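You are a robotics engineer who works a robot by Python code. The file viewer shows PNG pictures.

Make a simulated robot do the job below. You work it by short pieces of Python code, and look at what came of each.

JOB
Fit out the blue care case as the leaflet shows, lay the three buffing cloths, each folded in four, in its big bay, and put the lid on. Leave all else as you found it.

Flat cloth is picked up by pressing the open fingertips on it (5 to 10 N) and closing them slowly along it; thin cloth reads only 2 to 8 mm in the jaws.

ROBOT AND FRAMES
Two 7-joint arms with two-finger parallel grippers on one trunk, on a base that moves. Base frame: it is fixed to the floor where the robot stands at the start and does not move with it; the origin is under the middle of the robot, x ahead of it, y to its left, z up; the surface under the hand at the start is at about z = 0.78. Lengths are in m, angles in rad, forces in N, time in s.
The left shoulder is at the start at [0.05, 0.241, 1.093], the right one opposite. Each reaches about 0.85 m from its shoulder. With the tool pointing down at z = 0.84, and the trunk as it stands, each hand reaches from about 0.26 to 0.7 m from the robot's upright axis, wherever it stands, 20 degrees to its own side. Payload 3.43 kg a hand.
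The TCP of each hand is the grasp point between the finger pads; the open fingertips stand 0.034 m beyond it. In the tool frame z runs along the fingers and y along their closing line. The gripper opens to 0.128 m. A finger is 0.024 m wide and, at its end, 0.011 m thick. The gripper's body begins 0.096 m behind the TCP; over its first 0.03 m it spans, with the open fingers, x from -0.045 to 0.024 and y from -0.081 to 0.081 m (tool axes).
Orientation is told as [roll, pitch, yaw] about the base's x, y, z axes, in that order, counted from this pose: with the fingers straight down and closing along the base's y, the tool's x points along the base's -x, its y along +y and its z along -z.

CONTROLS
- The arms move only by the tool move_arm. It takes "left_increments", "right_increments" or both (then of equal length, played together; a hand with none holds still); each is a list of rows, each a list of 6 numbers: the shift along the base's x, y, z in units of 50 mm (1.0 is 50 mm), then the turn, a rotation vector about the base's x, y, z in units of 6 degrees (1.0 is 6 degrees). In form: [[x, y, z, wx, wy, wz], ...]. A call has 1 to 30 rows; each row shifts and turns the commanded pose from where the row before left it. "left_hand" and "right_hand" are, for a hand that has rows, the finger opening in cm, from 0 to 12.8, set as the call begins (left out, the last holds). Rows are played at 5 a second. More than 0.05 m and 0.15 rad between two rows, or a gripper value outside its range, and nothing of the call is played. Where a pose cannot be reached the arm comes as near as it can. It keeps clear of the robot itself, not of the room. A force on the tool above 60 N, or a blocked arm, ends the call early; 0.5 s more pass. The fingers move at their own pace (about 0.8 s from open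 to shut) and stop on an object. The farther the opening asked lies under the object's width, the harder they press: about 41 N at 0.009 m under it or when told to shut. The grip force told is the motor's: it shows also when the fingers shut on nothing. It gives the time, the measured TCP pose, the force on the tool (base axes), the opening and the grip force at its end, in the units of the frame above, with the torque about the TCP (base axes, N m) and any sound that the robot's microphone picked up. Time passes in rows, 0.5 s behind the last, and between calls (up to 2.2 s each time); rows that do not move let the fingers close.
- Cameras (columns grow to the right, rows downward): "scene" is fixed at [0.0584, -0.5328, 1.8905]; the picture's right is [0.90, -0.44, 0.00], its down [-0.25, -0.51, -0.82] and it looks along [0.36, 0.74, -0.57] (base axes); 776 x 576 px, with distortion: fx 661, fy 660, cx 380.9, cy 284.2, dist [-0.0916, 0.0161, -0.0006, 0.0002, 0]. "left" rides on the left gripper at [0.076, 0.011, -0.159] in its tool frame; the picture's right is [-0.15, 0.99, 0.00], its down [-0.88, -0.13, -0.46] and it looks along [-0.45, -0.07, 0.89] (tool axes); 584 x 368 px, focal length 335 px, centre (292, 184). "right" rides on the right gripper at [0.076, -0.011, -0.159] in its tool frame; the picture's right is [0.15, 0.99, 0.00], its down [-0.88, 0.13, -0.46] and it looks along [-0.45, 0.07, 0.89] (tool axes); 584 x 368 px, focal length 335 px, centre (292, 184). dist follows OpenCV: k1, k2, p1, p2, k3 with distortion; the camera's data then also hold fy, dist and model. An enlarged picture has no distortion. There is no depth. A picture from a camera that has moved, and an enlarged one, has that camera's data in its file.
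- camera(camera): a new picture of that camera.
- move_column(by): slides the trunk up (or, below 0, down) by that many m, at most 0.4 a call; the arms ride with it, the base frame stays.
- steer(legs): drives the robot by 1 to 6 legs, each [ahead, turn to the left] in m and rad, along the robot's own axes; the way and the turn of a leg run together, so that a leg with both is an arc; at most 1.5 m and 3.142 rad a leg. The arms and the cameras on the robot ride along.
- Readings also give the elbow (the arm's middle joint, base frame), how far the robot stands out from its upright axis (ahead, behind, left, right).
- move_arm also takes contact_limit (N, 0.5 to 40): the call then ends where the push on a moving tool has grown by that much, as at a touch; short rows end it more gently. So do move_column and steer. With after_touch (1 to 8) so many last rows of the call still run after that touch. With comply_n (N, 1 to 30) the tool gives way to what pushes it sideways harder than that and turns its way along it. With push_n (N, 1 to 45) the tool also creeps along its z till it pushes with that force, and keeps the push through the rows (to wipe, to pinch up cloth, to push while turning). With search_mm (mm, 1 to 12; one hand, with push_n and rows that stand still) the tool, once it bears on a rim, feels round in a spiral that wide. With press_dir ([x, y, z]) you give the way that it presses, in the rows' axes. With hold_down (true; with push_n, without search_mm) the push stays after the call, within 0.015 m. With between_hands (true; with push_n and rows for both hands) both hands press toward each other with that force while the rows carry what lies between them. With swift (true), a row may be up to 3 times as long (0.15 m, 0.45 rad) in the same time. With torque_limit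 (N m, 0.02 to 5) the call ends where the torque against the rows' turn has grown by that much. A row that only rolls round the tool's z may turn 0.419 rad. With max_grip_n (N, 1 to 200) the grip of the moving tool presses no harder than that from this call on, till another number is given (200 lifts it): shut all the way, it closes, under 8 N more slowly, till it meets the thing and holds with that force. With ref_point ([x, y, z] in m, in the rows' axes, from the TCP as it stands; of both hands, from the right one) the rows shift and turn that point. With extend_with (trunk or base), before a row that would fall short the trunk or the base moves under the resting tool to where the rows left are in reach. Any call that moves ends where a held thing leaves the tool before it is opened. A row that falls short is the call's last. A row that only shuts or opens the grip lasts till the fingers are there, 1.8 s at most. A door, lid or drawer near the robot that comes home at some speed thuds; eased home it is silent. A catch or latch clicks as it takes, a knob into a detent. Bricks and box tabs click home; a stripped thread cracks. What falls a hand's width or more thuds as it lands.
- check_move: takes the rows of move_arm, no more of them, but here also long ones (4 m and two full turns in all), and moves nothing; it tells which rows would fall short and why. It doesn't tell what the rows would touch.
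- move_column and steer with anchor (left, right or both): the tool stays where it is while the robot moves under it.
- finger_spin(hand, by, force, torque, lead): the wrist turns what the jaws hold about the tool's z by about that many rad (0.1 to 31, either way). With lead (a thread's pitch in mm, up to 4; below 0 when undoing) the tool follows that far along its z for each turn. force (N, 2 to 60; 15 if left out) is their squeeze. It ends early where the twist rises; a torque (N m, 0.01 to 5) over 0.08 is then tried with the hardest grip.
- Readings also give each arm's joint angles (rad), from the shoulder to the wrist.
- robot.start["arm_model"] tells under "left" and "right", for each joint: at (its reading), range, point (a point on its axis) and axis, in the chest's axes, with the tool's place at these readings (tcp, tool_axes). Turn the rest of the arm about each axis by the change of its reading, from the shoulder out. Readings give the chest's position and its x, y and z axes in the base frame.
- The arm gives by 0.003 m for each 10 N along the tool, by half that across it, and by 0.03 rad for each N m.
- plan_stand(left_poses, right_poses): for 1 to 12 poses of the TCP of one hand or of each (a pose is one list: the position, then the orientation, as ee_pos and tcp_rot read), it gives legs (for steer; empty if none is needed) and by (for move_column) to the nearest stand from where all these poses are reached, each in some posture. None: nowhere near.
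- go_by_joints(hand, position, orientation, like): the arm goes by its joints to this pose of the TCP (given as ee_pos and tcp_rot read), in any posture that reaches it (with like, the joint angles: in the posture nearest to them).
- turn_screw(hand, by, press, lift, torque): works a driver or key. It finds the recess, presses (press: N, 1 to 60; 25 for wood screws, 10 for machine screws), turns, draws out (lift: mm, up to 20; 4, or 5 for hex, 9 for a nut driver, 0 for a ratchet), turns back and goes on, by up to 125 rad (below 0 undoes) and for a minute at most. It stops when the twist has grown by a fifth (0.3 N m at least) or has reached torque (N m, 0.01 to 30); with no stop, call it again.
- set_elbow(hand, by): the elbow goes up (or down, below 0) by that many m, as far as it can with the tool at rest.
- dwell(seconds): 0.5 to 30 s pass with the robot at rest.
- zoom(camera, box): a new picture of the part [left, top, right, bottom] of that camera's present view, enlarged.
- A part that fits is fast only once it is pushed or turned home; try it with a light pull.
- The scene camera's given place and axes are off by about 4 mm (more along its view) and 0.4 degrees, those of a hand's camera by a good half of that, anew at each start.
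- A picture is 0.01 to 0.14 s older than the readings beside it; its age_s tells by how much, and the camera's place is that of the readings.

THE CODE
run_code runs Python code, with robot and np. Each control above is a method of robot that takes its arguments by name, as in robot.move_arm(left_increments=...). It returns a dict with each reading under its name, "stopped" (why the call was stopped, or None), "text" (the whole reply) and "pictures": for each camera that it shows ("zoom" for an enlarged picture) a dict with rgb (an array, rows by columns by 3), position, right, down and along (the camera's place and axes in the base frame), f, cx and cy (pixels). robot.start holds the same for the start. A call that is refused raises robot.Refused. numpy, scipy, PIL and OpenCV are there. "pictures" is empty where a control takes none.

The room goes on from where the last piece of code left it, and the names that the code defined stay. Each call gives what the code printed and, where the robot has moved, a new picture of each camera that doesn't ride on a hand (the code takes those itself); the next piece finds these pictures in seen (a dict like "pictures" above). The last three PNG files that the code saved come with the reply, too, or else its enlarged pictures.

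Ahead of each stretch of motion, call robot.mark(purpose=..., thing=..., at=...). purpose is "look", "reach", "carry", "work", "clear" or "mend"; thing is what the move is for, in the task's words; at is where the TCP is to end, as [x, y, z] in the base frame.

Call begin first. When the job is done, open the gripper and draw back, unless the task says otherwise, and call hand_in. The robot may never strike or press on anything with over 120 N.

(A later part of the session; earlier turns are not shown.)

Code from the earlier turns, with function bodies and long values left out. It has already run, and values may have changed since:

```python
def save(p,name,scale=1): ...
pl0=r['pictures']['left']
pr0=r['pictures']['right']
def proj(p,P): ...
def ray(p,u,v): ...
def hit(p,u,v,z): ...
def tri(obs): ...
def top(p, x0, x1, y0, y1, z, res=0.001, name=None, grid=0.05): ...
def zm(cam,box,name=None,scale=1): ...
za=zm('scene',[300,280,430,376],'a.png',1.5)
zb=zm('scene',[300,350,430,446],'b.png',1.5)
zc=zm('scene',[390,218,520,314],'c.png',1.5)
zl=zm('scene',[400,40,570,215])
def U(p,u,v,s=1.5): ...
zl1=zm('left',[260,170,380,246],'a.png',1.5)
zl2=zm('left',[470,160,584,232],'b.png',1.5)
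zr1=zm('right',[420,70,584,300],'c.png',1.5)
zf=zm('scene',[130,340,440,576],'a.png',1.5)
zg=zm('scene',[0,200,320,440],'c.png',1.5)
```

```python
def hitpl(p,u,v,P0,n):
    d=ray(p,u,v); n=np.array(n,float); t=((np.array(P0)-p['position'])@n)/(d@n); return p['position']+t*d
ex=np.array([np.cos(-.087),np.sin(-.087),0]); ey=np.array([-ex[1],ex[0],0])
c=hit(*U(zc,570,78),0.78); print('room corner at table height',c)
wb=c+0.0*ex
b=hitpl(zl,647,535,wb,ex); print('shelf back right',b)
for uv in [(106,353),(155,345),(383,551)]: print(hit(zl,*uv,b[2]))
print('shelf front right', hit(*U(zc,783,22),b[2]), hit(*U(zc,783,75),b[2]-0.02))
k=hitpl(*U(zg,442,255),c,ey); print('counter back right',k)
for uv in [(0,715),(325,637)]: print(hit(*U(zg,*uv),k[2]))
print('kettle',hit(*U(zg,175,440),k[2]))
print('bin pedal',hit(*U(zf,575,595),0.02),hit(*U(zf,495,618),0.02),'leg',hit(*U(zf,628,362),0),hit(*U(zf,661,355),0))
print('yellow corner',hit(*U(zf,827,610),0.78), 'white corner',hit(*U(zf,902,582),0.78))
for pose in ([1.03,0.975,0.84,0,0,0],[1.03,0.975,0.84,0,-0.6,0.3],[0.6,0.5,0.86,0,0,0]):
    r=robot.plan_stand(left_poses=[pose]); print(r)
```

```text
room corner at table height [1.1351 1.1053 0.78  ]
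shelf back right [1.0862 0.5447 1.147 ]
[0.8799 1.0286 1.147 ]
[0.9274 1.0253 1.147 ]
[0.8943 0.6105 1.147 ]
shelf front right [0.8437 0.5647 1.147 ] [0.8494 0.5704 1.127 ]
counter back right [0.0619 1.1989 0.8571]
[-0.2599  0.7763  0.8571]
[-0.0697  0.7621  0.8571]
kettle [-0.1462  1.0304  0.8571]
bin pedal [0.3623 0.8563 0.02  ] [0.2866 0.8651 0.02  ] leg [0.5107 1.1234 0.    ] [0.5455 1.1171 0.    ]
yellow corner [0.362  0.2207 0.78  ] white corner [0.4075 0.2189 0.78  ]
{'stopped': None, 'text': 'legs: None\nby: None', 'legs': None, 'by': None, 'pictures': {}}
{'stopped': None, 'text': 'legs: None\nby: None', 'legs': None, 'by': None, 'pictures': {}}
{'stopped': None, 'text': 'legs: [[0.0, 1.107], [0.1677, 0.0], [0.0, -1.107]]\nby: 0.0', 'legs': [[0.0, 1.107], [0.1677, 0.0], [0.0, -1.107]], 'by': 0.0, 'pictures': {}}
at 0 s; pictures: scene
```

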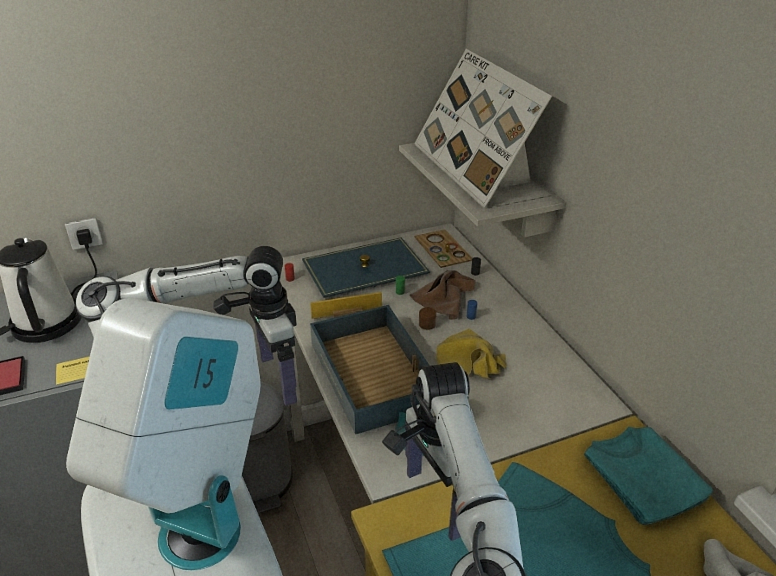

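```python
zh=zm('left',[0,0,200,126],'a.png',1.5)
top(pr0,-0.2,1.0,-0.8,1.2,0.0,0.0015,'b.png',0.1)
zi=zm('scene',[440,160,590,260],'c.png',1.5)
```

```text
at 0 s; pictures: a.png, b.png, c.png
```

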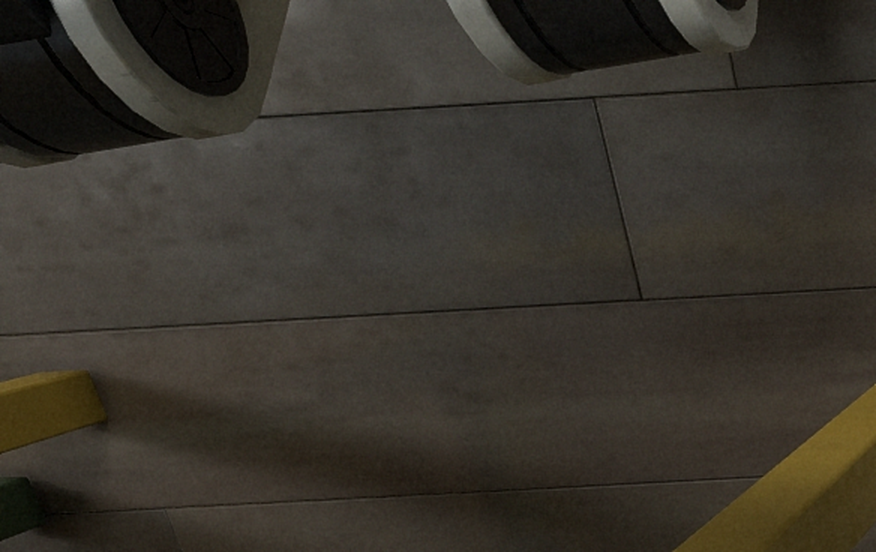

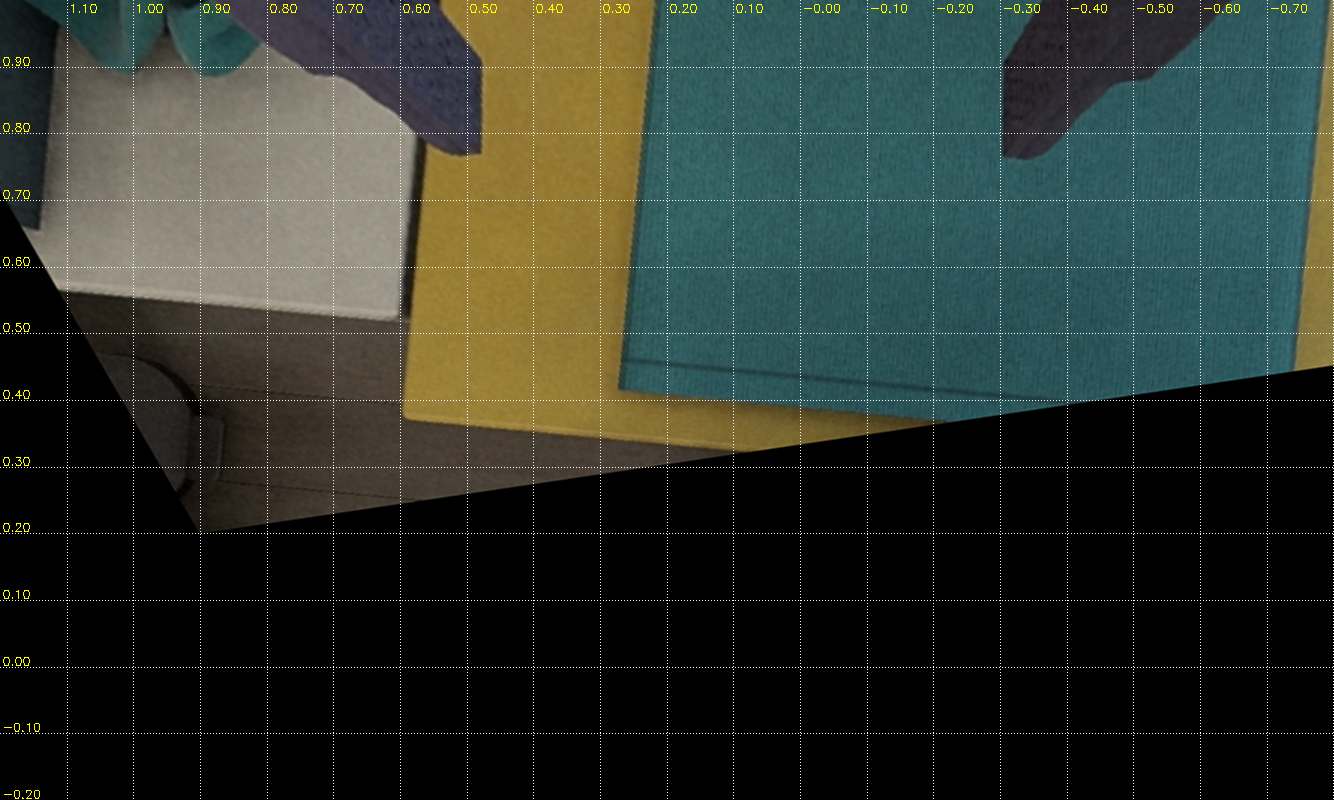

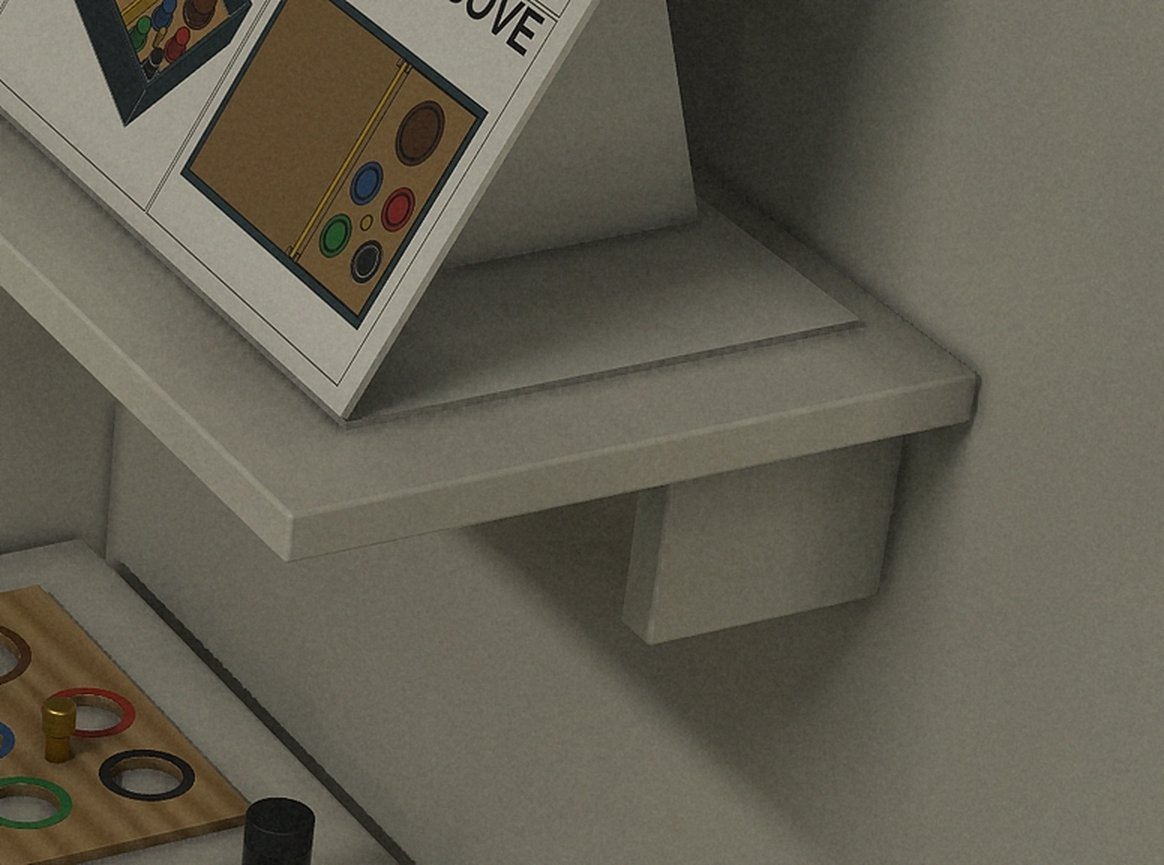

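```python
from scipy.spatial.transform import Rotation as Rot, Slerp
from scipy.optimize import least_squares
R0=np.array([[-1,0,0],[0,1,0],[0,0,-1.]])
def Rm(rpy): return Rot.from_euler('xyz',rpy).as_matrix()@R0
def rpy(R): return Rot.from_matrix(R@R0.T).as_euler('xyz')
AM=robot.start['arm_model']
def fk(h,q):
    m=AM[h]; R=np.eye(3); t=np.zeros(3); pts=[]
    for i in range(7):
        p=np.array(m['point'][i]); a=np.array(m['axis'][i]); a=a/np.linalg.norm(a)
        pts.append(R@p+t)
        Ri=Rot.from_rotvec(a*(q[i]-m['at'][i])).as_matrix()
        t=R@(p-Ri@p)+t; R=R@Ri
    return R@np.array(m['tcp'])+t, R@np.array(m['tool_axes']).T, np.array(pts)
ST=dict(robot.start)
for h in ('left','right'):
    p,R,pts=fk(h,ST[h+'_joint angles']); print(p+ST['chest position'],rpy(R))
    print(np.linalg.norm(pts[3]-pts[1]),np.linalg.norm(pts[5]-pts[3]),np.linalg.norm(p-pts[5]))
    q=np.array(ST[h+'_joint angles']); q[3]=0.035; p,R,pts=fk(h,q); print('max',np.linalg.norm(pts[5]-pts[1]))
r=robot.check_move(left_increments=[[4,0,-2,0,0,0],[3,0,0,0,0,0]]); print(r)
r=robot.check_move(left_increments=[[0,-2,-4,0,0,0],[0,-6,-4,0,0,0],[-2,0,0,0,0,0],[-2,0,0,0,0,0]]); print(r)
```

```text
[0.3055 0.4258 1.0189] [ 0.0017 -0.0009  0.0011]
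0.31057985994325865 0.3006397166327857 0.23599999999999996
max 0.610514543851375
[0.4387 0.037  1.008 ] [ 0.0011 -0.0008 -0.0012]
0.3106322264908041 0.3006654135839375 0.23600027541553165
max 0.6105974886109228
{'stopped': None, 'text': 'left hand would fall short: row 2 (row 2: joint 1, 2 at its end (1 is at the shoulder); short by 0.056 m and 0.0 rad; no clear posture reaches the last pose from here; it does with the base 0.1 m ahead and 0.0 to the left; it does with the tool turned by [0.367, -0.367, 0.0] rad about the base axes; with extend_with the robot looks for a place from which the rows are in reach)', 'left hand would fall short': 'row 2 (row 2: joint 1, 2 at its end (1 is at the shoulder); short by 0.056 m and 0.0 rad; no clear posture reaches the last pose from here; it does with the base 0.1 m ahead and 0.0 to the left; it does with the tool turned by [0.367, -0.367, 0.0] rad about the base axes; with extend_with the robot looks for a place from which the rows are in reach)', 'pictures': {}}
{'stopped': None, 'text': "left hand would fall short: row 4 (row 4: the arm would meet the robot's body; short by 0.101 m and 0.0 rad; no clear posture reaches the last pose from here; it does with the base -0.2 m ahead and 0.0 to the left; with extend_with the robot looks for a place from which the rows are in reach)", 'left hand would fall short': "row 4 (row 4: the arm would meet the robot's body; short by 0.101 m and 0.0 rad; no clear posture reaches the last pose from here; it does with the base -0.2 m ahead and 0.0 to the left; with extend_with the robot looks for a place from which the rows are in reach)", 'pictures': {}}
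at 0 s; pictures: scene
```

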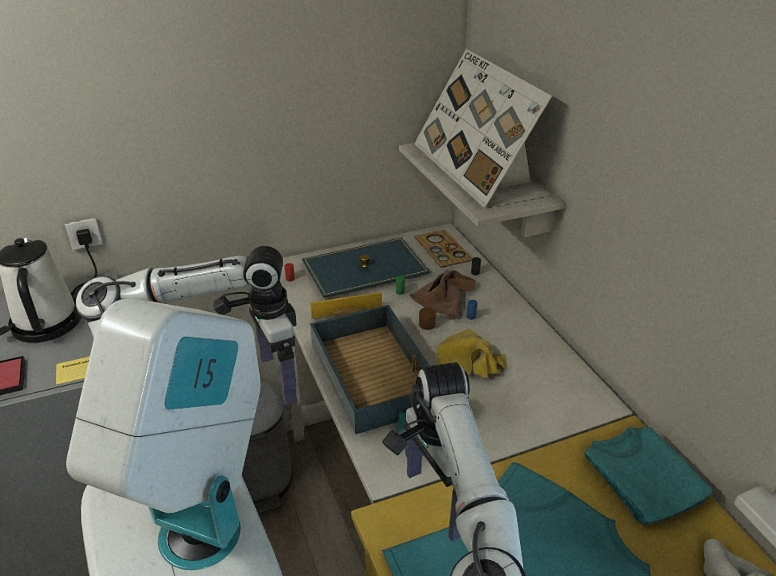

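```python
CMD={h:(np.array(ST[h+'_ee_pos'],float),Rm([0,0,0])) for h in ('left','right')}
def upd(r):
    global ST
    for k,v in r.items():
        if k not in ('pictures',): ST[k]=v
def pose(h): return np.array(ST[h+'_ee_pos'],float),Rm(ST[h+'_tcp_rot'])
def toR(o): 
    o=np.asarray(o,float); return o if o.shape==(3,3) else Rm(o)
def densify(start,wps,blend=0.03):
    # polyline with rounded corners; returns dense positions, rotations
    P=[start[0]]+[np.array(w[0],float) for w in wps]; Rs=[start[1]]
    for w in wps: Rs.append(Rs[-1] if w[1] is None else toR(w[1]))
    L=[0]
    for i in range(1,len(P)):
        a=Rot.from_matrix(Rs[i]@Rs[i-1].T).magnitude()
        L.append(L[-1]+max(np.linalg.norm(P[i]-P[i-1]),a*0.33,1e-5))
    L=np.array(L); s=np.linspace(0,L[-1],max(int(L[-1]/0.001),20)+1)
    X=np.stack([np.interp(s,L,np.array(P)[:,k]) for k in range(3)],-1)
    if blend>0 and len(P)>2:
        n=min(int(blend/(s[1]-s[0])),len(s)-1)
        if n>0:
            Xp=np.vstack([2*X[0]-X[n:0:-1],X,2*X[-1]-X[-2:-n-2:-1]]); k=np.ones(2*n+1)/(2*n+1)
            X=np.stack([np.convolve(Xp[:,j],k,'valid') for j in range(3)],-1)
    return s,X,Slerp(L,Rot.from_matrix(np.array(Rs)))
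def mkrows(start,wps,n=None,step=0.04,blend=0.03,ease=True):
    s,X,sl=densify(start,wps,blend)
    if n is None: n=max(int(np.ceil(s[-1]/step)),1)+(1 if ease and s[-1]>step else 0)
    w=np.ones(n)
    if ease and n>=3: w[0]=w[-1]=0.55
    t=np.concatenate([[0],np.cumsum(w)/w.sum()])*s[-1]; t=np.clip(t,0,s[-1])
    P=np.stack([np.interp(t,s,X[:,k]) for k in range(3)],-1); R=sl(t)
    rows=[list((P[i+1]-P[i])/0.05)+list((R[i+1]*R[i].inv()).as_rotvec()/np.radians(6)) for i in range(n)]
    return [[float(x) for x in r] for r in rows],(P[-1],R[-1].as_matrix())
def plan(L=None,R=None,step=0.04,blend=0.03,ease=True,n=None):
    W={h:w for h,w in (('left',L),('right',R)) if w is not None}
    if n is None: n=max(len(mkrows(CMD[h],w,None,step,blend,ease)[0]) for h,w in W.items())
    return {h:mkrows(CMD[h],w,n,step,blend,ease) for h,w in W.items()}
def chk(L=None,R=None,**k):
    pl=plan(L,R,**k)
    if len(next(iter(pl.values()))[0])>30: pl=plan(L,R,n=30)
    r=robot.check_move(**{h+'_increments':v[0] for h,v in pl.items()}); return r['text']
def show(r,hs):
    s='t=%.1f stop=%s'%(r.get('clock',0),r['stopped'])
    for h in hs:
        s+='\n %s p=%s o=%s F=%s T=%s w=%s g=%s el=%s q=%s'%(h[0],r[h+'_ee_pos'],r[h+'_tcp_rot'],r[h+'_wrist_force'],r[h+'_ft_torque'],r[h+'_width'],r[h+'_gripper_force'],r[h+'_elbow'],np.round(r[h+'_joint angles'],2).tolist())
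    known=('clock','left_','right_','trunk travel','robot x','stands out','chest')
    ex=[l for l in r['text'].split('\n') if not l.startswith(known)]
    print(s,'\n  chest',r.get('chest position'),ex if ex else '')
def go(L=None,R=None,lh=None,rh=None,step=0.04,blend=0.03,ease=True,n=None,pad=0,pre=0,**kw):
    pl=plan(L,R,step,blend,ease,n)
    rows={h:[[0.]*6]*pre+v[0]+[[0.]*6]*pad for h,v in pl.items()}
    N=len(next(iter(rows.values())))
    for i in range(0,N,30):
        a={h+'_increments':v[i:i+30] for h,v in rows.items()}
        if lh is not None: a['left_hand']=lh
        if rh is not None: a['right_hand']=rh
        r=robot.move_arm(**a,**kw); upd(r)
        if r['stopped']: break
    for h in pl:
        p,Rr=pose(h)
        if r['stopped'] or any(k in kw for k in ('push_n','comply_n','search_mm')) or np.linalg.norm(p-pl[h][1][0])>0.012: CMD[h]=(p,Rr)
        else: CMD[h]=pl[h][1]
    show(r,pl.keys()); return r
def camat(h,p,R):
    sg=1 if h=='left' else -1
    rt=np.array([-0.1468*sg,0.9891,0]); dn=np.array([-0.879,-0.1307*sg,-0.4586]); al=np.cross(rt,dn); al*=np.sign(al[2])
    return dict(position=p+R@np.array([0.076,0.011*sg,-0.159]),right=R@rt,down=R@dn,along=R@al,f=334.9,cx=292,cy=184)
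for pos,o in [((0.36,0.22,1.03),(0,0.3,0)),((0.36,0.22,1.03),(0,0.4,0)),((0.33,0.25,1.03),(0,0,-1.0))]:
    c=camat('left',np.array(pos),Rm(o))
    print(pos,o,proj(c,[[0.2,0.28,0.2],[0,0.28,0.2],[-0.28,0.28,0.2],[0.2,-0.28,0.2]]).round().tolist())
    print(chk(L=[(pos,o)],R=[((0.30,-0.33,1.03),(0,0,0))]))
```

```text
(0.36, 0.22, 1.03) (0, 0.3, 0) [[318.0, 74.0], [308.0, -1.0], [294.0, -115.0], [131.0, 102.0]]
every row is in reach
(0.36, 0.22, 1.03) (0, 0.4, 0) [[321.0, 104.0], [312.0, 34.0], [299.0, -66.0], [139.0, 130.0]]
every row is in reach
(0.33, 0.25, 1.03) (0, 0, -1.0) [[252.0, 9.0], [177.0, -27.0], [61.0, -85.0], [191.0, 183.0]]
every row is in reach
at 0 s; pictures: scene
```

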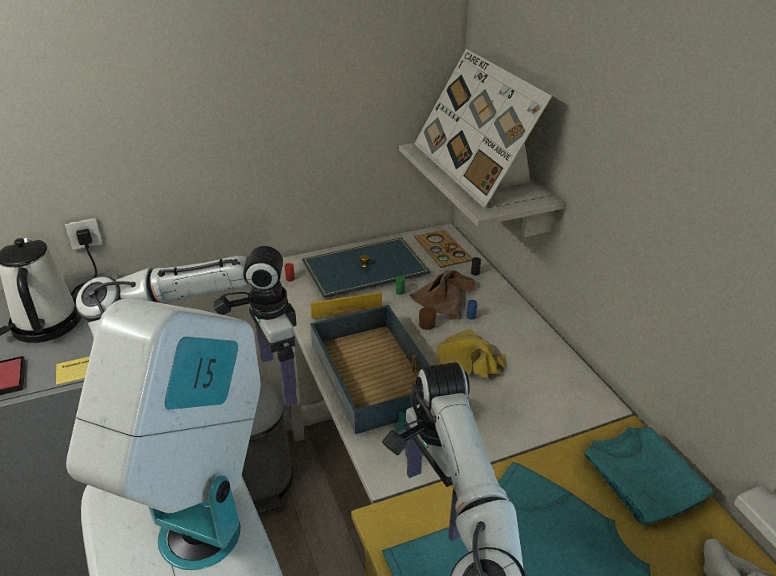

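```python
print(chk(L=[((0.27,0.22,1.01),(0,0.5,0))],R=[((0.30,-0.36,1.02),(0,0,0))]))
robot.mark(purpose='look',thing='room for the base in front of the care case',at=[0.27,0.22,1.01])
r=go(L=[((0.27,0.22,1.01),(0,0.5,0))],R=[((0.30,-0.36,1.02),(0,0,0))])
print(r['stands out'], r['pictures'].keys())
def cam(h,name=None,scale=1.5):
    p=robot.camera(camera=h)['pictures'][h]
    if name: save(p,name,scale)
    return p
pl1=cam('left','a.png',2)
```

```text
every row is in reach
t=3.0 stop=None
 l p=[0.2699, 0.22, 1.0095] o=[0.004, 0.497, 0.0] F=[-0.6, 0.3, -3.2] T=[-0.02, 0.27, 0.18] w=0.128 g=0.1 el=[0.192, 0.442, 1.282] q=[-0.58, 2.39, 0.79, 2.03, 2.57, -1.63, 0.88]
 r p=[0.3003, -0.3604, 1.0202] o=[0.003, -0.002, 0.0] F=[0.2, 1.9, -0.2] T=[-0.37, 0.09, 0.09] w=0.128 g=0.1 el=[0.103, -0.546, 1.123] q=[2.08, 1.44, -1.5, 2.16, -1.16, 2.0, -2.32] 
  chest [-0.0, 0.0002, 1.0919] ["left joints allow a turn about the tool's z of: [4.189, -2.269]", "right joints allow a turn about the tool's z of: [5.236, -0.698]"]
[0.44, 0.28, 0.51, 0.61] dict_keys([])
at 3 s; pictures: scene, a.png
```

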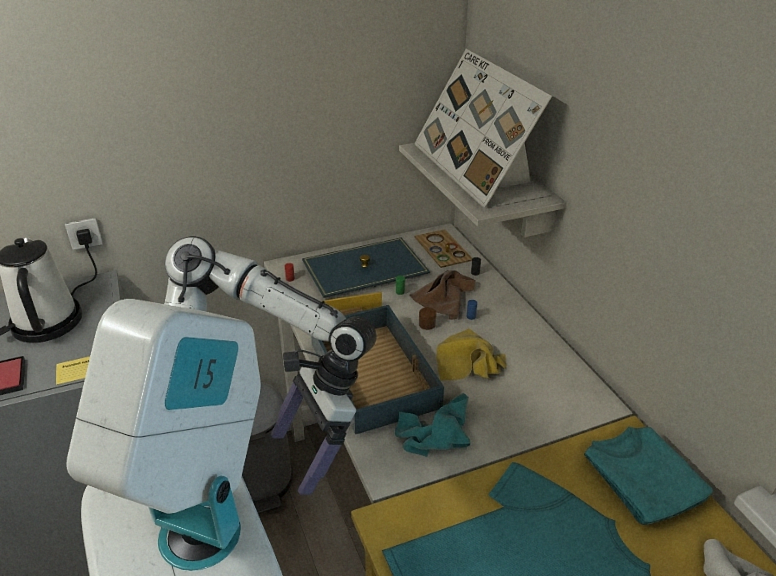

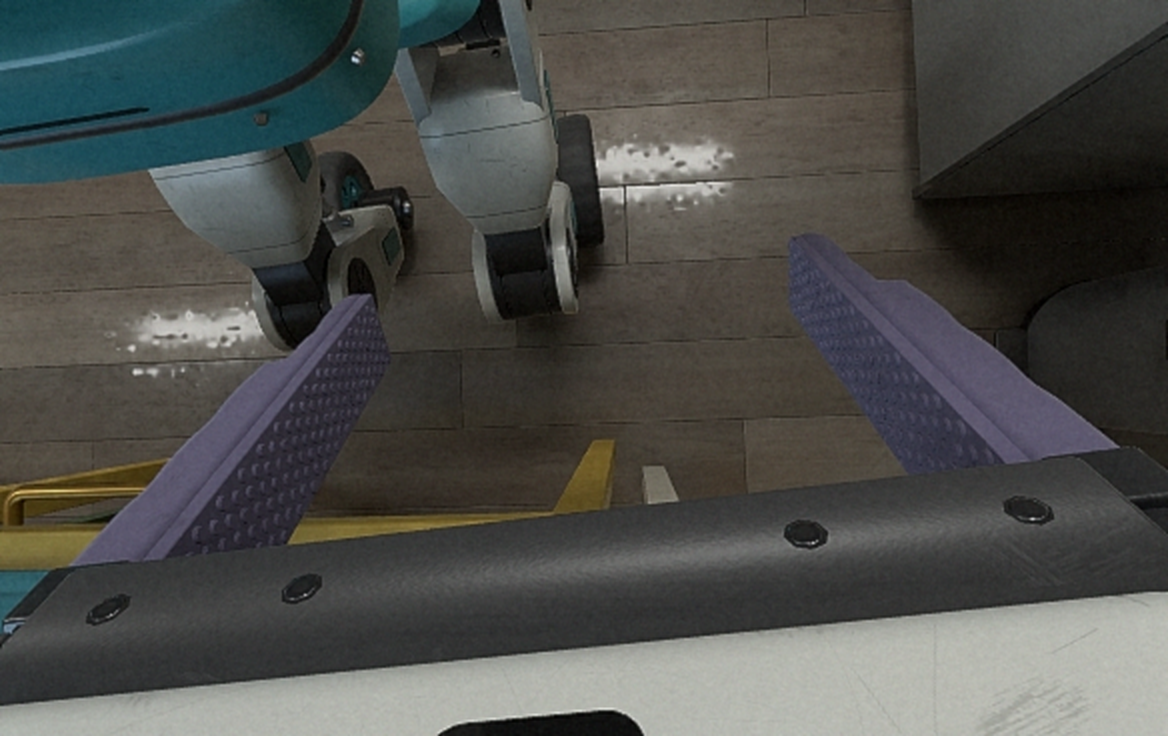

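```python
print('wheel outer front/back',hit(*U(pl1,604,242,2),0.1),hit(*U(pl1,588,116,2),0.1))
print('knee L outer',tri([U(pl1,577,313,2),U(zh,748,48)]))
print('knee L inner',tri([U(pl1,492,322,2),U(zh,530,84)]))
print('counter corner',hit(*U(pl1,915,197,2),0.0), 'leg',hit(*U(pl1,643,466,2),0),hit(*U(pl1,665,466,2),0),'yellow leg',hit(*U(pl1,614,440,2),0),'pedal',hit(*U(pl1,995,340,2),0.02),'bin',hit(*U(pl1,1030,330,2),0.02))
for z in (0.8,0.9,0.95,1.0): print('chest',z,hit(*U(pl1,30,183,2),z),hit(*U(pl1,370,110,2),z))
S1=seen['scene']
zj=zm('scene',[375,375,505,471],'a.png',1.5)
zk=zm('scene',[370,320,500,416],'b.png',1.5)
zt=zm('scene',[260,200,660,500])
top(zt,0.3,1.15,0.05,1.35,0.78,0.001,'t.png');
```

```text
wheel outer front/back [0.0489 0.2188 0.1   ] [-0.16    0.2198  0.1   ]
knee L outer (array([0.1882, 0.1777, 0.3659]), [array([0.2, 0.4]), array([-0.8, -1.5])])
knee L inner (array([0.1883, 0.0764, 0.39  ]), [array([0.3, 0.7]), array([-1.6, -2.5])])
counter corner [0.0276 0.7591 0.    ] leg [0.4299 0.2342 0.    ] [0.4345 0.2724 0.    ] yellow leg [0.3783 0.1895 0.    ] pedal [0.2897 0.8456 0.02  ] bin [0.2806 0.9037 0.02  ]
chest 0.8 [ 0.1099 -0.1184  0.8   ] [0.0986 0.099  0.8   ]
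chest 0.9 [ 0.1535 -0.0279  0.9   ] [0.1452 0.1331 0.9   ]
chest 0.95 [0.1753 0.0173 0.95  ] [0.1685 0.1502 0.95  ]
chest 1.0 [0.1972 0.0625 1.    ] [0.1917 0.1673 1.    ]
at 3 s; pictures: a.png, b.png, t.png
```

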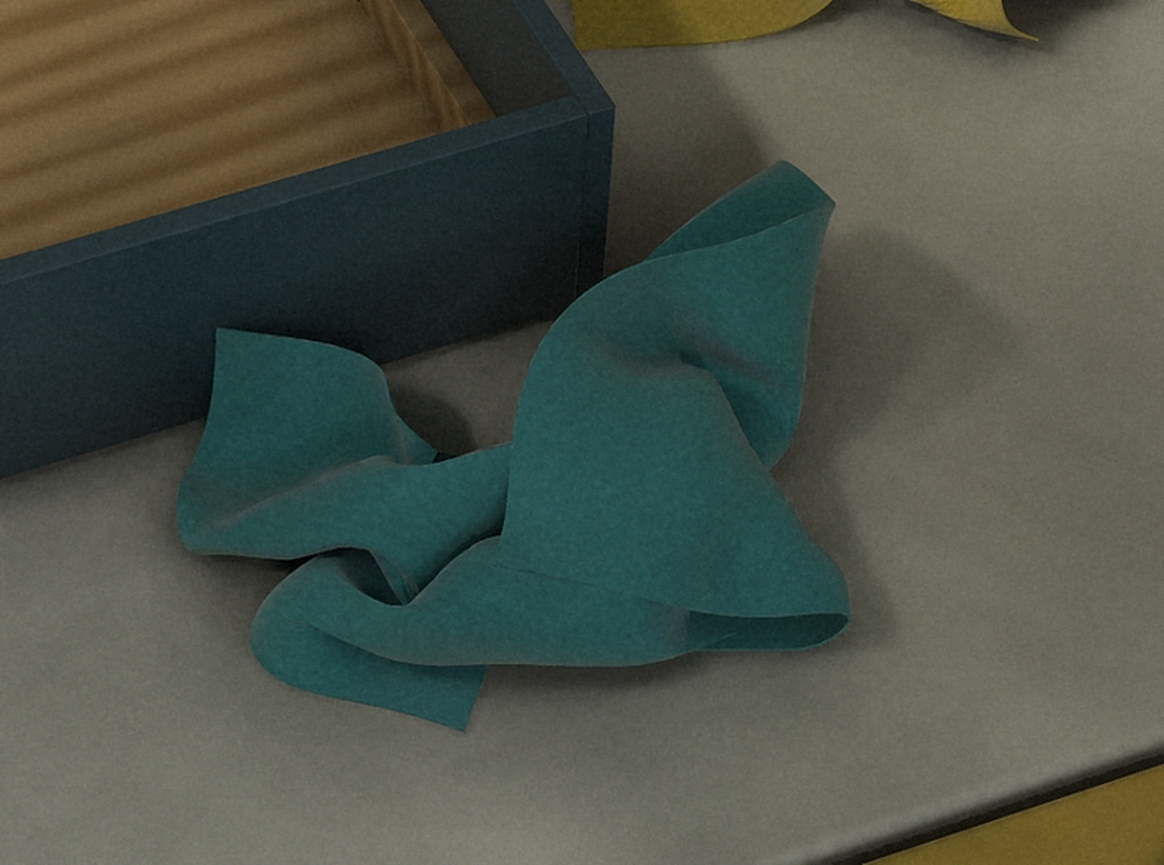

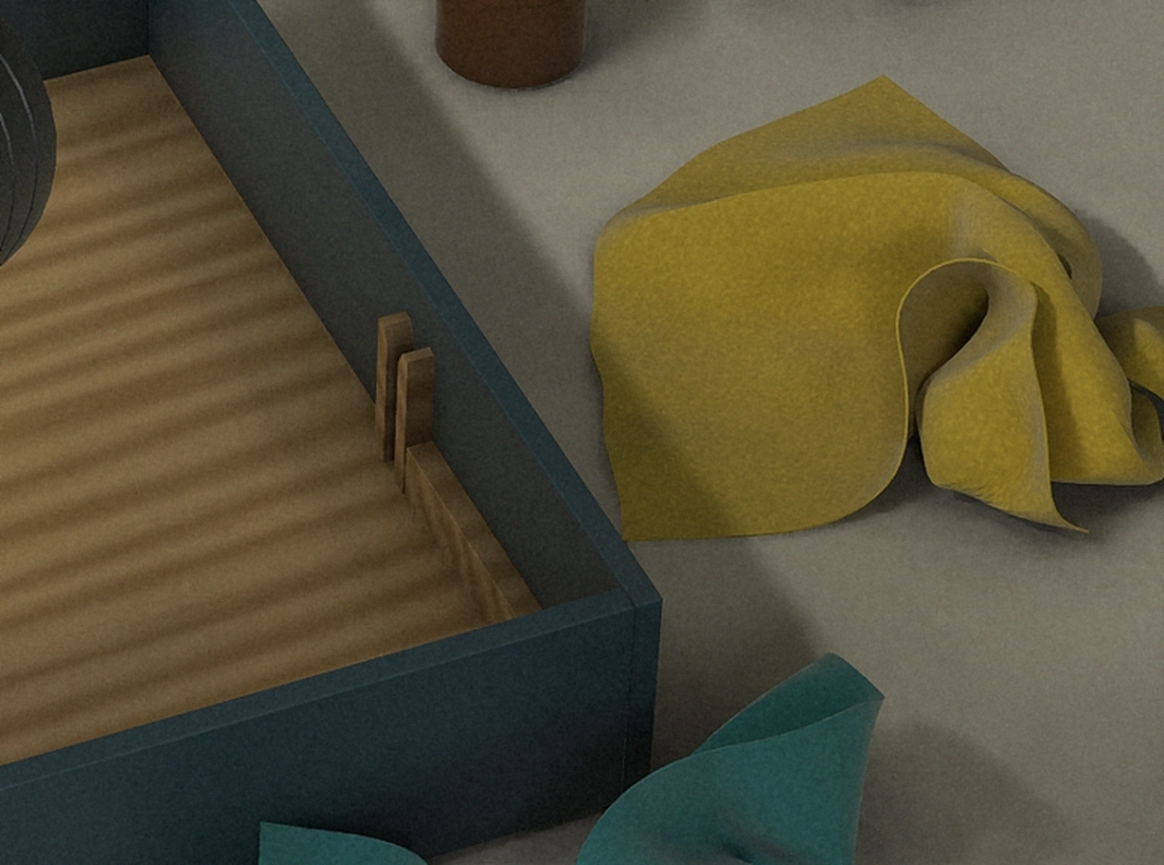

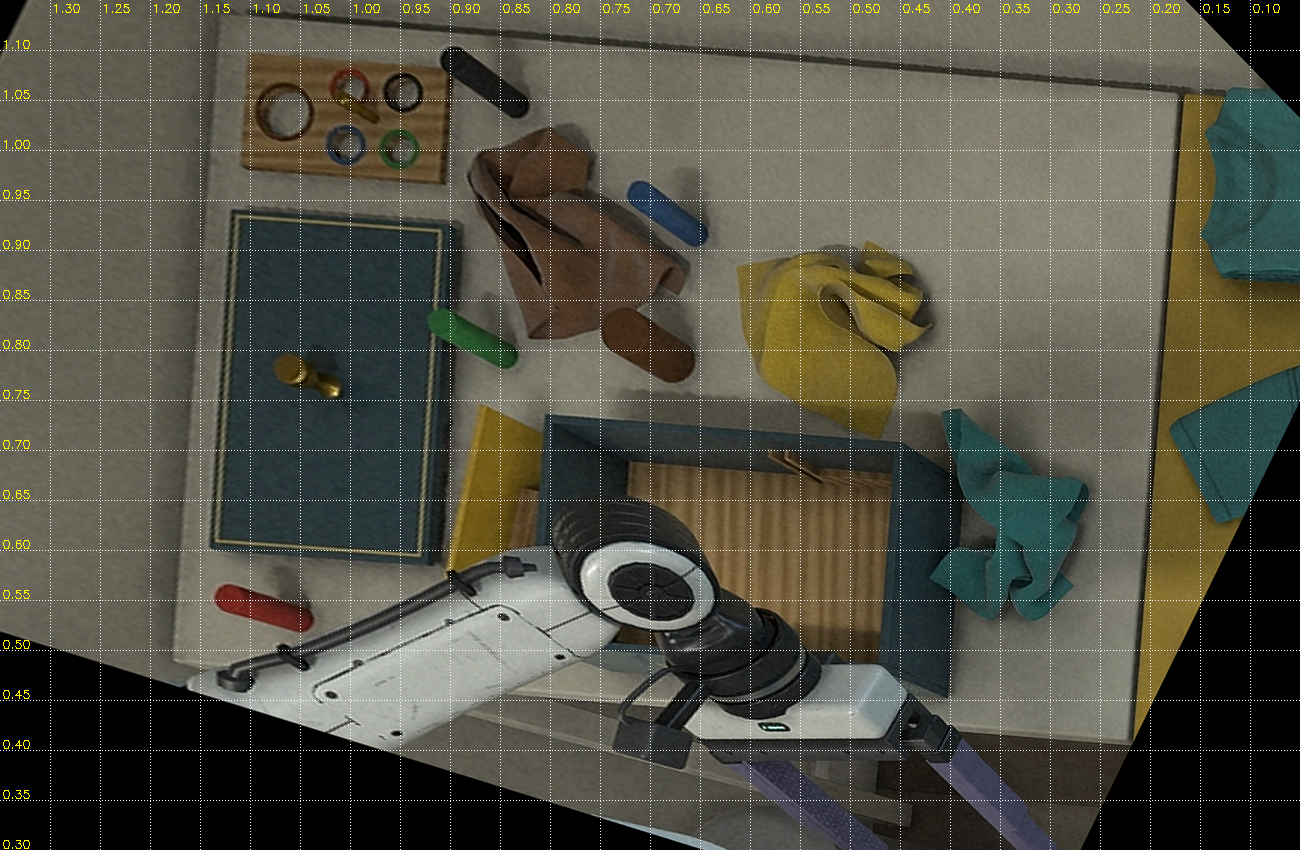

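```python
O=np.array([0.4075,0.219,0]); TH=-0.087
def tb(P): d=np.asarray(P,float)-O; return np.array([d@ex,d@ey,d[2]])
def bs(X,Y,z): return O+X*ex+Y*ey+np.array([0,0,z])
def ori(az,tilt,spin=0):
    # fingers lean 'tilt' from straight down, pointing toward azimuth az; closing line level
    return Rot.from_euler('z',az).as_matrix()@Rot.from_euler('y',-tilt).as_matrix()@Rot.from_euler('z',spin).as_matrix()@R0
zc_top=0.85
for n,o in [('NR',U(zb,488,561)),('NL',U(za,92,393)),('FL',U(za,794,225)),('FR',U(zk,662,598))]: print(n,tb(hit(*o,0.848)))
print('slot',tb(hit(*U(zk,398,462),0.788)),tb(hit(*U(zk,412,335),0.835)))
print('divider',tb(hit(*U(za,107,347),0.783)),tb(hit(*U(za,95,208),0.84)),tb(hit(*U(za,730,114),0.84)))
print('plate',[tb(hit(*U(zc,*uv),0.787)) for uv in [(217,163),(492,106),(453,437)]],'knob',tb(hit(*U(zc,512,305),0.787)),tb(hit(*U(zc,515,246),0.815)))
def rel(X,Y,z,Xr,Yr): return np.array([X-Xr,Y-Yr,z])
import io,contextlib
for Xr,Yr in [(-0.19,0.27)]:
    f=lambda X,Y,z: rel(X,Y,z,Xr,Yr)
    print('div',chk(L=[(f(0.15,0.63,0.95),ori(0,0)),(f(0.15,0.63,0.85),None),(f(0.15,0.63,0.95),None),(f(0.145,0.30,0.95),None),(f(0.145,0.30,0.85),None)]))
    print('plate',chk(L=[(f(0.3,0.6,0.98),ori(0.3,0.6)),(f(0.554,0.807,0.82),ori(0.38,0.8)),(f(0.3,0.6,0.95),None),(f(0.12,0.24,0.95),ori(0.38-1.57,0.8)),(f(0.12,0.24,0.84),None)]))
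    print('pot',chk(L=[(f(0.3,0.6,0.98),ori(0.2,0.6)),(f(0.581,0.669,0.85),ori(0.2,0.75)),(f(0.3,0.6,0.95),None),(f(0.09,0.215,0.95),ori(-1.57,0.75)),(f(0.09,0.215,0.85),None)]))
    print('pot down',chk(L=[(f(0.3,0.6,0.98),ori(0.0,0.0)),(f(0.09,0.27,0.95),ori(-1.57,0.)),(f(0.09,0.27,0.86),None)]))
```

```text
NR [0.0289 0.1872 0.848 ]
NL [0.0264 0.5225 0.848 ]
FL [0.2429 0.5251 0.848 ]
FR [0.2454 0.1901 0.848 ]
slot [0.2311 0.3208 0.788 ] [0.233  0.3191 0.835 ]
divider [0.0562 0.6239 0.783 ] [0.0545 0.6186 0.84  ] [0.2497 0.5953 0.84  ]
plate [array([0.493 , 0.9255, 0.787 ]), array([0.6055, 0.9269, 0.787 ]), array([0.495 , 0.7276, 0.787 ])] knob [0.5511 0.7974 0.787 ] [0.548  0.7923 0.815 ]
div left hand would fall short: row 17, 18, 19, 20, 21 (row 17: joint 1, 2 at its end (1 is at the shoulder); short by 0.026 m and 0.0 rad; another posture of the arm reaches the last pose; with extend_with the robot looks for a place from which the rows are in reach)
plate left hand would fall short: row 12, 13, 22, 23, 24, 25, 26, 27, 28, 29, 30 (row 12: joint 1, 2 at its end (1 is at the shoulder); short by 0.005 m and 0.0 rad; another posture of the arm reaches the last pose; with extend_with the robot looks for a place from which the rows are in reach)
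pot left hand would fall short: row 12, 13, 22, 23, 24, 25, 26, 29, 30 (row 12: joint 1, 2 at its end (1 is at the shoulder); short by 0.037 m and 0.017 rad; another posture of the arm reaches the last pose; with extend_with the robot looks for a place from which the rows are in reach)
pot down left hand would fall short: row 17, 18, 19, 20, 21, 23 (row 17: joint 1, 2 at its end (1 is at the shoulder); short by 0.02 m and 0.087 rad; another posture of the arm reaches the last pose; with extend_with the robot looks for a place from which the rows are in reach)
at 3 s; pictures: scene
```

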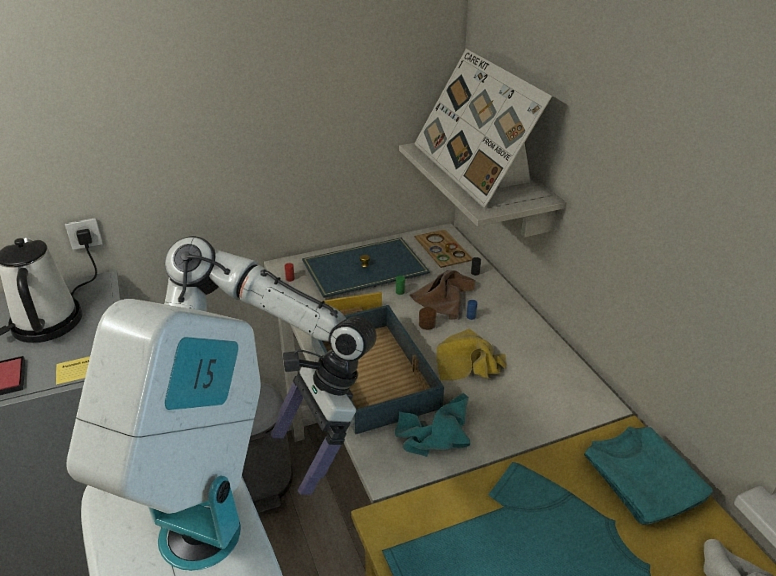

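```python
def rotv(a,t):
    K=np.array([[0,-a[2],a[1]],[a[2],0,-a[0]],[-a[1],a[0],0]]); return np.eye(3)+np.sin(t)*K+(1-np.cos(t))*K@K
MD={h:(np.array(AM[h]['point']),np.array(AM[h]['axis'])/np.linalg.norm(AM[h]['axis'],axis=1)[:,None],np.array(AM[h]['at']),np.array(AM[h]['tcp']),np.array(AM[h]['tool_axes']).T,np.array(AM[h]['range'])) for h in AM}
def fkj(h,q):
    P,A,at,tcp,Rt,_=MD[h]; R=np.eye(3); t=np.zeros(3); pts=[];ax=[]
    for i in range(7):
        pts.append(R@P[i]+t); ax.append(R@A[i]); Ri=rotv(A[i],q[i]-at[i]); t=R@(P[i]-Ri@P[i])+t; R=R@Ri
    p=R@tcp+t; pts=np.array(pts); ax=np.array(ax)
    return p,R@Rt,pts,np.vstack([np.cross(ax,p-pts).T,ax.T])
def ik(h,p,R,q0,it=80):
    q=np.array(q0,float); lim=MD[h][5]
    for i in range(it):
        pp,RR,pts,J=fkj(h,q); e=np.r_[p-pp,Rot.from_matrix(R@RR.T).as_rotvec()]
        if np.abs(e).max()<3e-4: return q,True
        dq=J.T@np.linalg.solve(J@J.T+2e-4*np.eye(6),e); dq*=min(1,0.4/np.abs(dq).max())
        q=np.clip(q+dq,lim[:,0]+0.02,lim[:,1]-0.02)
    return q,False
def sols(h,p,R,n=40,cz=1.0926,seed=0):
    rg=np.random.default_rng(seed); lim=MD[h][5]; out=[]
    for k in range(n):
        q,ok=ik(h,np.array(p)-[0,0,cz],R,rg.uniform(lim[:,0],lim[:,1]))
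        if ok: out.append((q,fkj(h,q)[2][3]+[0,0,cz]))
    return out
Xr,Yr=-0.19,0.28
f=lambda X,Y,z: rel(X,Y,z,Xr,Yr)
keys={'travel':((0.36,0.22,1.0),ori(0,0)),'divpick':(f(0.15,0.61,0.85),ori(-0.1,0)),'divput':(f(0.136,0.32,0.85),ori(0,0)),'plate':(f(0.551,0.797,0.82),ori(0.38,0.8)),'plateput':(f(0.115,0.255,0.84),ori(-1.19,0.8)),'potput':(f(0.09,0.225,0.86),ori(-1.57,0.75))}
for k,(p,R) in keys.items():
    s=[x for x in sols('left',p,R,60) if x[0][1]<1.6 and x[0][0]>0]
    s.sort(key=lambda x:x[1][2]); print(k,len(s))
    for q,e in s[::max(1,len(s)//5)]: print('   ',q.round(2),e.round(2))
```

```text
travel 16
    [ 1.61  0.9  -1.1   2.08  1.85 -1.99  1.25] [0.26 0.47 1.11]
    [ 1.61  0.9  -1.1   2.08  1.85 -1.99  1.25] [0.26 0.47 1.11]
    [ 1.61  0.9  -1.1   2.08 -1.29  1.99 -1.89] [0.26 0.47 1.11]
    [ 1.61  0.9  -1.1   2.08 -1.29  1.99 -1.89] [0.26 0.47 1.11]
    [ 2.44  0.88 -2.09  2.08 -1.02  1.5  -2.1 ] [0.19 0.47 1.25]
    [ 2.7   0.74 -2.42  2.08 -0.87  1.31 -2.24] [0.17 0.44 1.3 ]
divpick 14
    [ 0.46  1.09 -0.3   2.23  1.34 -1.99  0.7 ] [0.13 0.51 0.97]
    [ 0.46  1.09 -0.3   2.23 -1.8   1.99 -2.45] [0.13 0.51 0.97]
    [ 0.88  1.33 -0.84  2.23 -1.66  1.71 -2.4 ] [0.13 0.54 1.05]
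    [ 2.13  1.34 -2.21  2.23 -1.53  1.43 -2.39] [0.13 0.54 1.13]
    [ 2.4   1.27 -2.52  2.23  1.66 -1.33  0.74] [0.13 0.53 1.16]
    [ 2.42  1.26 -2.55  2.23 -1.48  1.31 -2.4 ] [0.13 0.53 1.16]
    [ 2.42 -0.38  2.54  2.23 -2.04 -0.75 -1.35] [0.26 0.14 1.3 ]
divput 13
    [ 1.12  0.31 -1.17  2.09  1.3  -1.99  1.64] [0.32 0.32 0.97]
    [ 1.13  0.31 -1.17  2.09 -1.84  1.99 -1.5 ] [0.33 0.32 0.97]
    [ 1.15  0.31 -1.19  2.09 -1.83  1.97 -1.5 ] [0.33 0.32 0.98]
    [ 1.17  0.32 -1.22  2.09  1.33 -1.94  1.65] [0.33 0.32 0.98]
    [ 2.    0.3  -2.    2.09  1.81 -1.13  1.65] [0.33 0.31 1.21]
    [ 2.27  0.13 -2.25  2.09  2.06 -0.83  1.51] [0.3  0.27 1.28]
    [ 2.39  0.02 -2.36  2.09 -0.88  0.68 -1.77] [0.27 0.23 1.31]
plate 26
    [ 0.99  0.42 -0.07  0.72  0.2  -0.94  0.13] [0.3  0.37 0.95]
    [ 1.12  0.12  0.83  0.72 -0.47 -0.89 -0.3 ] [0.33 0.29 0.97]
    [1.49 0.04 1.91 0.72 1.85 0.58 2.47] [0.36 0.27 1.06]
    [ 1.66  0.63 -2.43  0.72 -1.4   0.4  -2.44] [0.31 0.41 1.1 ]
    [ 1.67  0.61 -2.5   0.72 -1.33  0.38 -2.46] [0.31 0.41 1.1 ]
    [1.68 0.19 2.55 0.72 1.16 0.34 2.5 ] [0.35 0.31 1.11]
plateput 23
    [ 0.1   0.17 -0.61  2.47 -2.58  1.66  2.92] [0.1  0.28 0.79]
    [ 0.15  0.24 -0.64  2.47 -2.55  1.62  2.98] [0.11 0.3  0.79]
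    [ 0.44  0.51 -0.91  2.47 -2.45  1.38 -2.98] [0.18 0.38 0.85]
    [ 0.55  0.58 -1.01  2.47 -2.44  1.3  -2.89] [0.2  0.4  0.87]
    [ 1.65  0.62 -2.06  2.47 -2.64  0.74 -2.  ] [0.31 0.41 1.1 ]
    [ 1.88  0.49 -2.27  2.47 -2.84  0.64 -1.65] [0.32 0.37 1.17]
potput 16
    [ 0.19 -0.09 -0.53  2.35  0.72 -1.99 -0.53] [0.13 0.2  0.79]
    [ 0.33  0.12 -0.65  2.35 -2.26  1.8   2.8 ] [0.17 0.27 0.81]
    [ 0.63  0.41 -0.92  2.35  1.06 -1.45 -0.11] [0.23 0.35 0.87]
    [ 1.93  0.46 -2.16  2.35  1.04 -0.35  0.63] [0.32 0.36 1.18]
    [ 2.15  0.29 -2.36  2.35 -2.84  0.17 -1.65] [0.31 0.32 1.25]
    [ 2.16  0.28 -2.37  2.35  0.24 -0.16  1.55] [0.31 0.31 1.25]
at 3 s; pictures: none, as the robot has not moved
```

```python
q0=np.array(ST['left_joint angles'])
qT,ok=ik('left',np.array([0.38,0.22,1.0])-[0,0,1.0926],ori(0,0),[1.85,0.9,-1.4,2.05,1.9,-1.8,1.2]); print(qT,ok)
for t in np.linspace(0,1,7):
    p,R,pts,_=fkj('left',q0+(qT-q0)*t); print(round(t,2),p+[0,0,1.0926],R[:,2].round(2),pts[3]+[0,0,1.0926])
def boxpts(x0,x1,y0,y1,d=0.01):
    xs=np.arange(x0,x1+1e-6,d); ys=np.arange(y0,y1+1e-6,d)
    return np.vstack([np.c_[xs,xs*0+y0],np.c_[xs,xs*0+y1],np.c_[ys*0+x0,ys],np.c_[ys*0+x1,ys]])
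low=np.vstack([boxpts(-0.17,0.06,-0.23,0.23),boxpts(0,0.21,-0.18,0.18),boxpts(-0.28,0,-0.19,0.19)])
high=np.vstack([boxpts(-0.28,0.15,-0.19,0.19)])
def T2(P): P=np.array(P); return O[:2]+P[:,:1]*ex[:2]+P[:,1:2]*ey[:2]
a=np.linspace(0,6.28,60)
obs_low={'leg':boxpts(0.43,0.47,0.235,0.275),'yleg':boxpts(0.375,0.41,0.15,0.19),'pedal':boxpts(0.28,0.37,0.845,0.9),'bin':np.c_[0.34+0.125*np.cos(a),1.025+0.125*np.sin(a)],'counter':np.array([[0.028-t*0.996,0.755+t*0.087] for t in np.arange(0,.6,.01)]+[[0.028+t*.087,0.755+t] for t in np.arange(0,.4,.01)])}
obs_high={'table':T2([[0,t] for t in np.arange(0,0.95,.01)]),'ytable':T2([[-0.047,-t] for t in np.arange(0,0.9,.01)]+[[-0.047+t,0] for t in np.arange(0,.05,.01)])}
from scipy.spatial import cKDTree
tl,thg=cKDTree(low),cKDTree(high)
def drive(legs,s=(0,0,0)):
    x,y,h=s; out=[]
    for d,t in legs:
        for i in range(25):
            x+=d/25*np.cos(h+t/50); y+=d/25*np.sin(h+t/50); h+=t/25; out.append((x,y,h))
    return np.array(out)
def clear(path):
    res={}
    for x,y,h in path:
        Rr=np.array([[np.cos(h),-np.sin(h)],[np.sin(h),np.cos(h)]])
        for D,tr in((obs_low,tl),(obs_high,thg)):
            for k,P in D.items(): res[k]=min(res.get(k,9),round(tr.query((P-[x,y])@Rr)[0].min(),3))
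    return res
goal=bs(-0.24,0.28,0); print(goal,bs(-0.19,0.28,0))
for h1 in (1.25,1.35,1.45):
  for tail in (0.0,):
    def res(v): return drive([(0,h1),(v[0],0),(v[1],TH-h1)])[-1,:2]-goal[:2]
    v=least_squares(res,[0.3,0.2]).x; legs=[(0,h1),(v[0],0),(v[1],TH-h1),(0.05,0)]
    print(h1,v,clear(drive(legs)))
```

```text
[ 1.8477  0.917  -1.4112  2.0117  1.8944 -1.835   1.1515] True
0.0 [0.2694 0.2199 1.0104] [-0.48  0.   -0.88] [0.1916 0.4417 1.2828]
0.17 [0.2834 0.3055 1.0286] [-0.3  -0.14 -0.94] [0.0987 0.4966 1.2625]
0.33 [0.2819 0.3507 1.0164] [-0.17 -0.3  -0.94] [0.0464 0.534  1.1961]
0.5 [0.2952 0.3459 0.9892] [-0.12 -0.42 -0.9 ] [0.0535 0.5505 1.12  ]
0.67 [0.3238 0.3035 0.9735] [-0.13 -0.44 -0.89] [0.1115 0.5451 1.0745]
0.83 [0.3532 0.2516 0.9782] [-0.13 -0.3  -0.95] [0.1889 0.5189 1.0849]
1.0 [0.38 0.22 1.  ] [ 0.  0. -1.] [0.2454 0.4753 1.1515]
[0.1927 0.5188 0.    ] [0.2425 0.5145 0.    ]
1.25 [0.5286 0.0336] {'leg': np.float64(0.042), 'yleg': np.float64(0.066), 'pedal': np.float64(0.069), 'bin': np.float64(0.133), 'counter': np.float64(0.001), 'table': np.float64(0.017), 'ytable': np.float64(0.082)}
1.35 [0.4633 0.1234] {'leg': np.float64(0.042), 'yleg': np.float64(0.094), 'pedal': np.float64(0.084), 'bin': np.float64(0.148), 'counter': np.float64(0.003), 'table': np.float64(0.04), 'ytable': np.float64(0.09)}
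1.45 [0.405  0.2049] {'leg': np.float64(0.042), 'yleg': np.float64(0.119), 'pedal': np.float64(0.093), 'bin': np.float64(0.156), 'counter': np.float64(0.003), 'table': np.float64(0.04), 'ytable': np.float64(0.09)}
at 3 s; pictures: none, as the robot has not moved
```

```python
best=[]
for Xg in (-0.24,-0.225):
 for Yg in (0.25,0.26):
  for h1 in (1.25,1.33,1.4):
    for hf in (TH,):
        goal=bs(Xg,Yg,0)
        def res(v): return drive([(0,h1),(v[0],0),(v[1],hf-h1)])[-1,:2]-goal[:2]
        v=least_squares(res,[0.3,0.2]).x; legs=[(0,h1),(v[0],0),(v[1],hf-h1)]
        c=clear(drive(legs)); best.append((min(c.values()),Xg,Yg,h1,v.round(3),{k:float(x) for k,x in c.items()}))
for b in sorted(best,key=lambda b:-b[0])[:5]: print(b)
zm('left',[180,0,380,126],'a.png',1.5);
```

```text
(np.float64(0.033), -0.225, 0.25, 1.33, array([0.426, 0.139]), {'leg': 0.035, 'yleg': 0.089, 'pedal': 0.114, 'bin': 0.178, 'counter': 0.033, 'table': 0.049, 'ytable': 0.066})
(np.float64(0.033), -0.225, 0.25, 1.4, array([0.386, 0.193]), {'leg': 0.035, 'yleg': 0.1, 'pedal': 0.121, 'bin': 0.183, 'counter': 0.033, 'table': 0.064, 'ytable': 0.066})
(np.float64(0.026), -0.24, 0.25, 1.33, array([0.441, 0.114]), {'leg': 0.049, 'yleg': 0.089, 'pedal': 0.113, 'bin': 0.176, 'counter': 0.026, 'table': 0.054, 'ytable': 0.074})
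(np.float64(0.026), -0.24, 0.25, 1.4, array([0.401, 0.169]), {'leg': 0.049, 'yleg': 0.101, 'pedal': 0.119, 'bin': 0.183, 'counter': 0.026, 'table': 0.072, 'ytable': 0.074})
(np.float64(0.024), -0.24, 0.25, 1.25, array([0.491, 0.046]), {'leg': 0.047, 'yleg': 0.066, 'pedal': 0.101, 'bin': 0.165, 'counter': 0.026, 'table': 0.024, 'ytable': 0.074})
at 3 s; pictures: a.png
```

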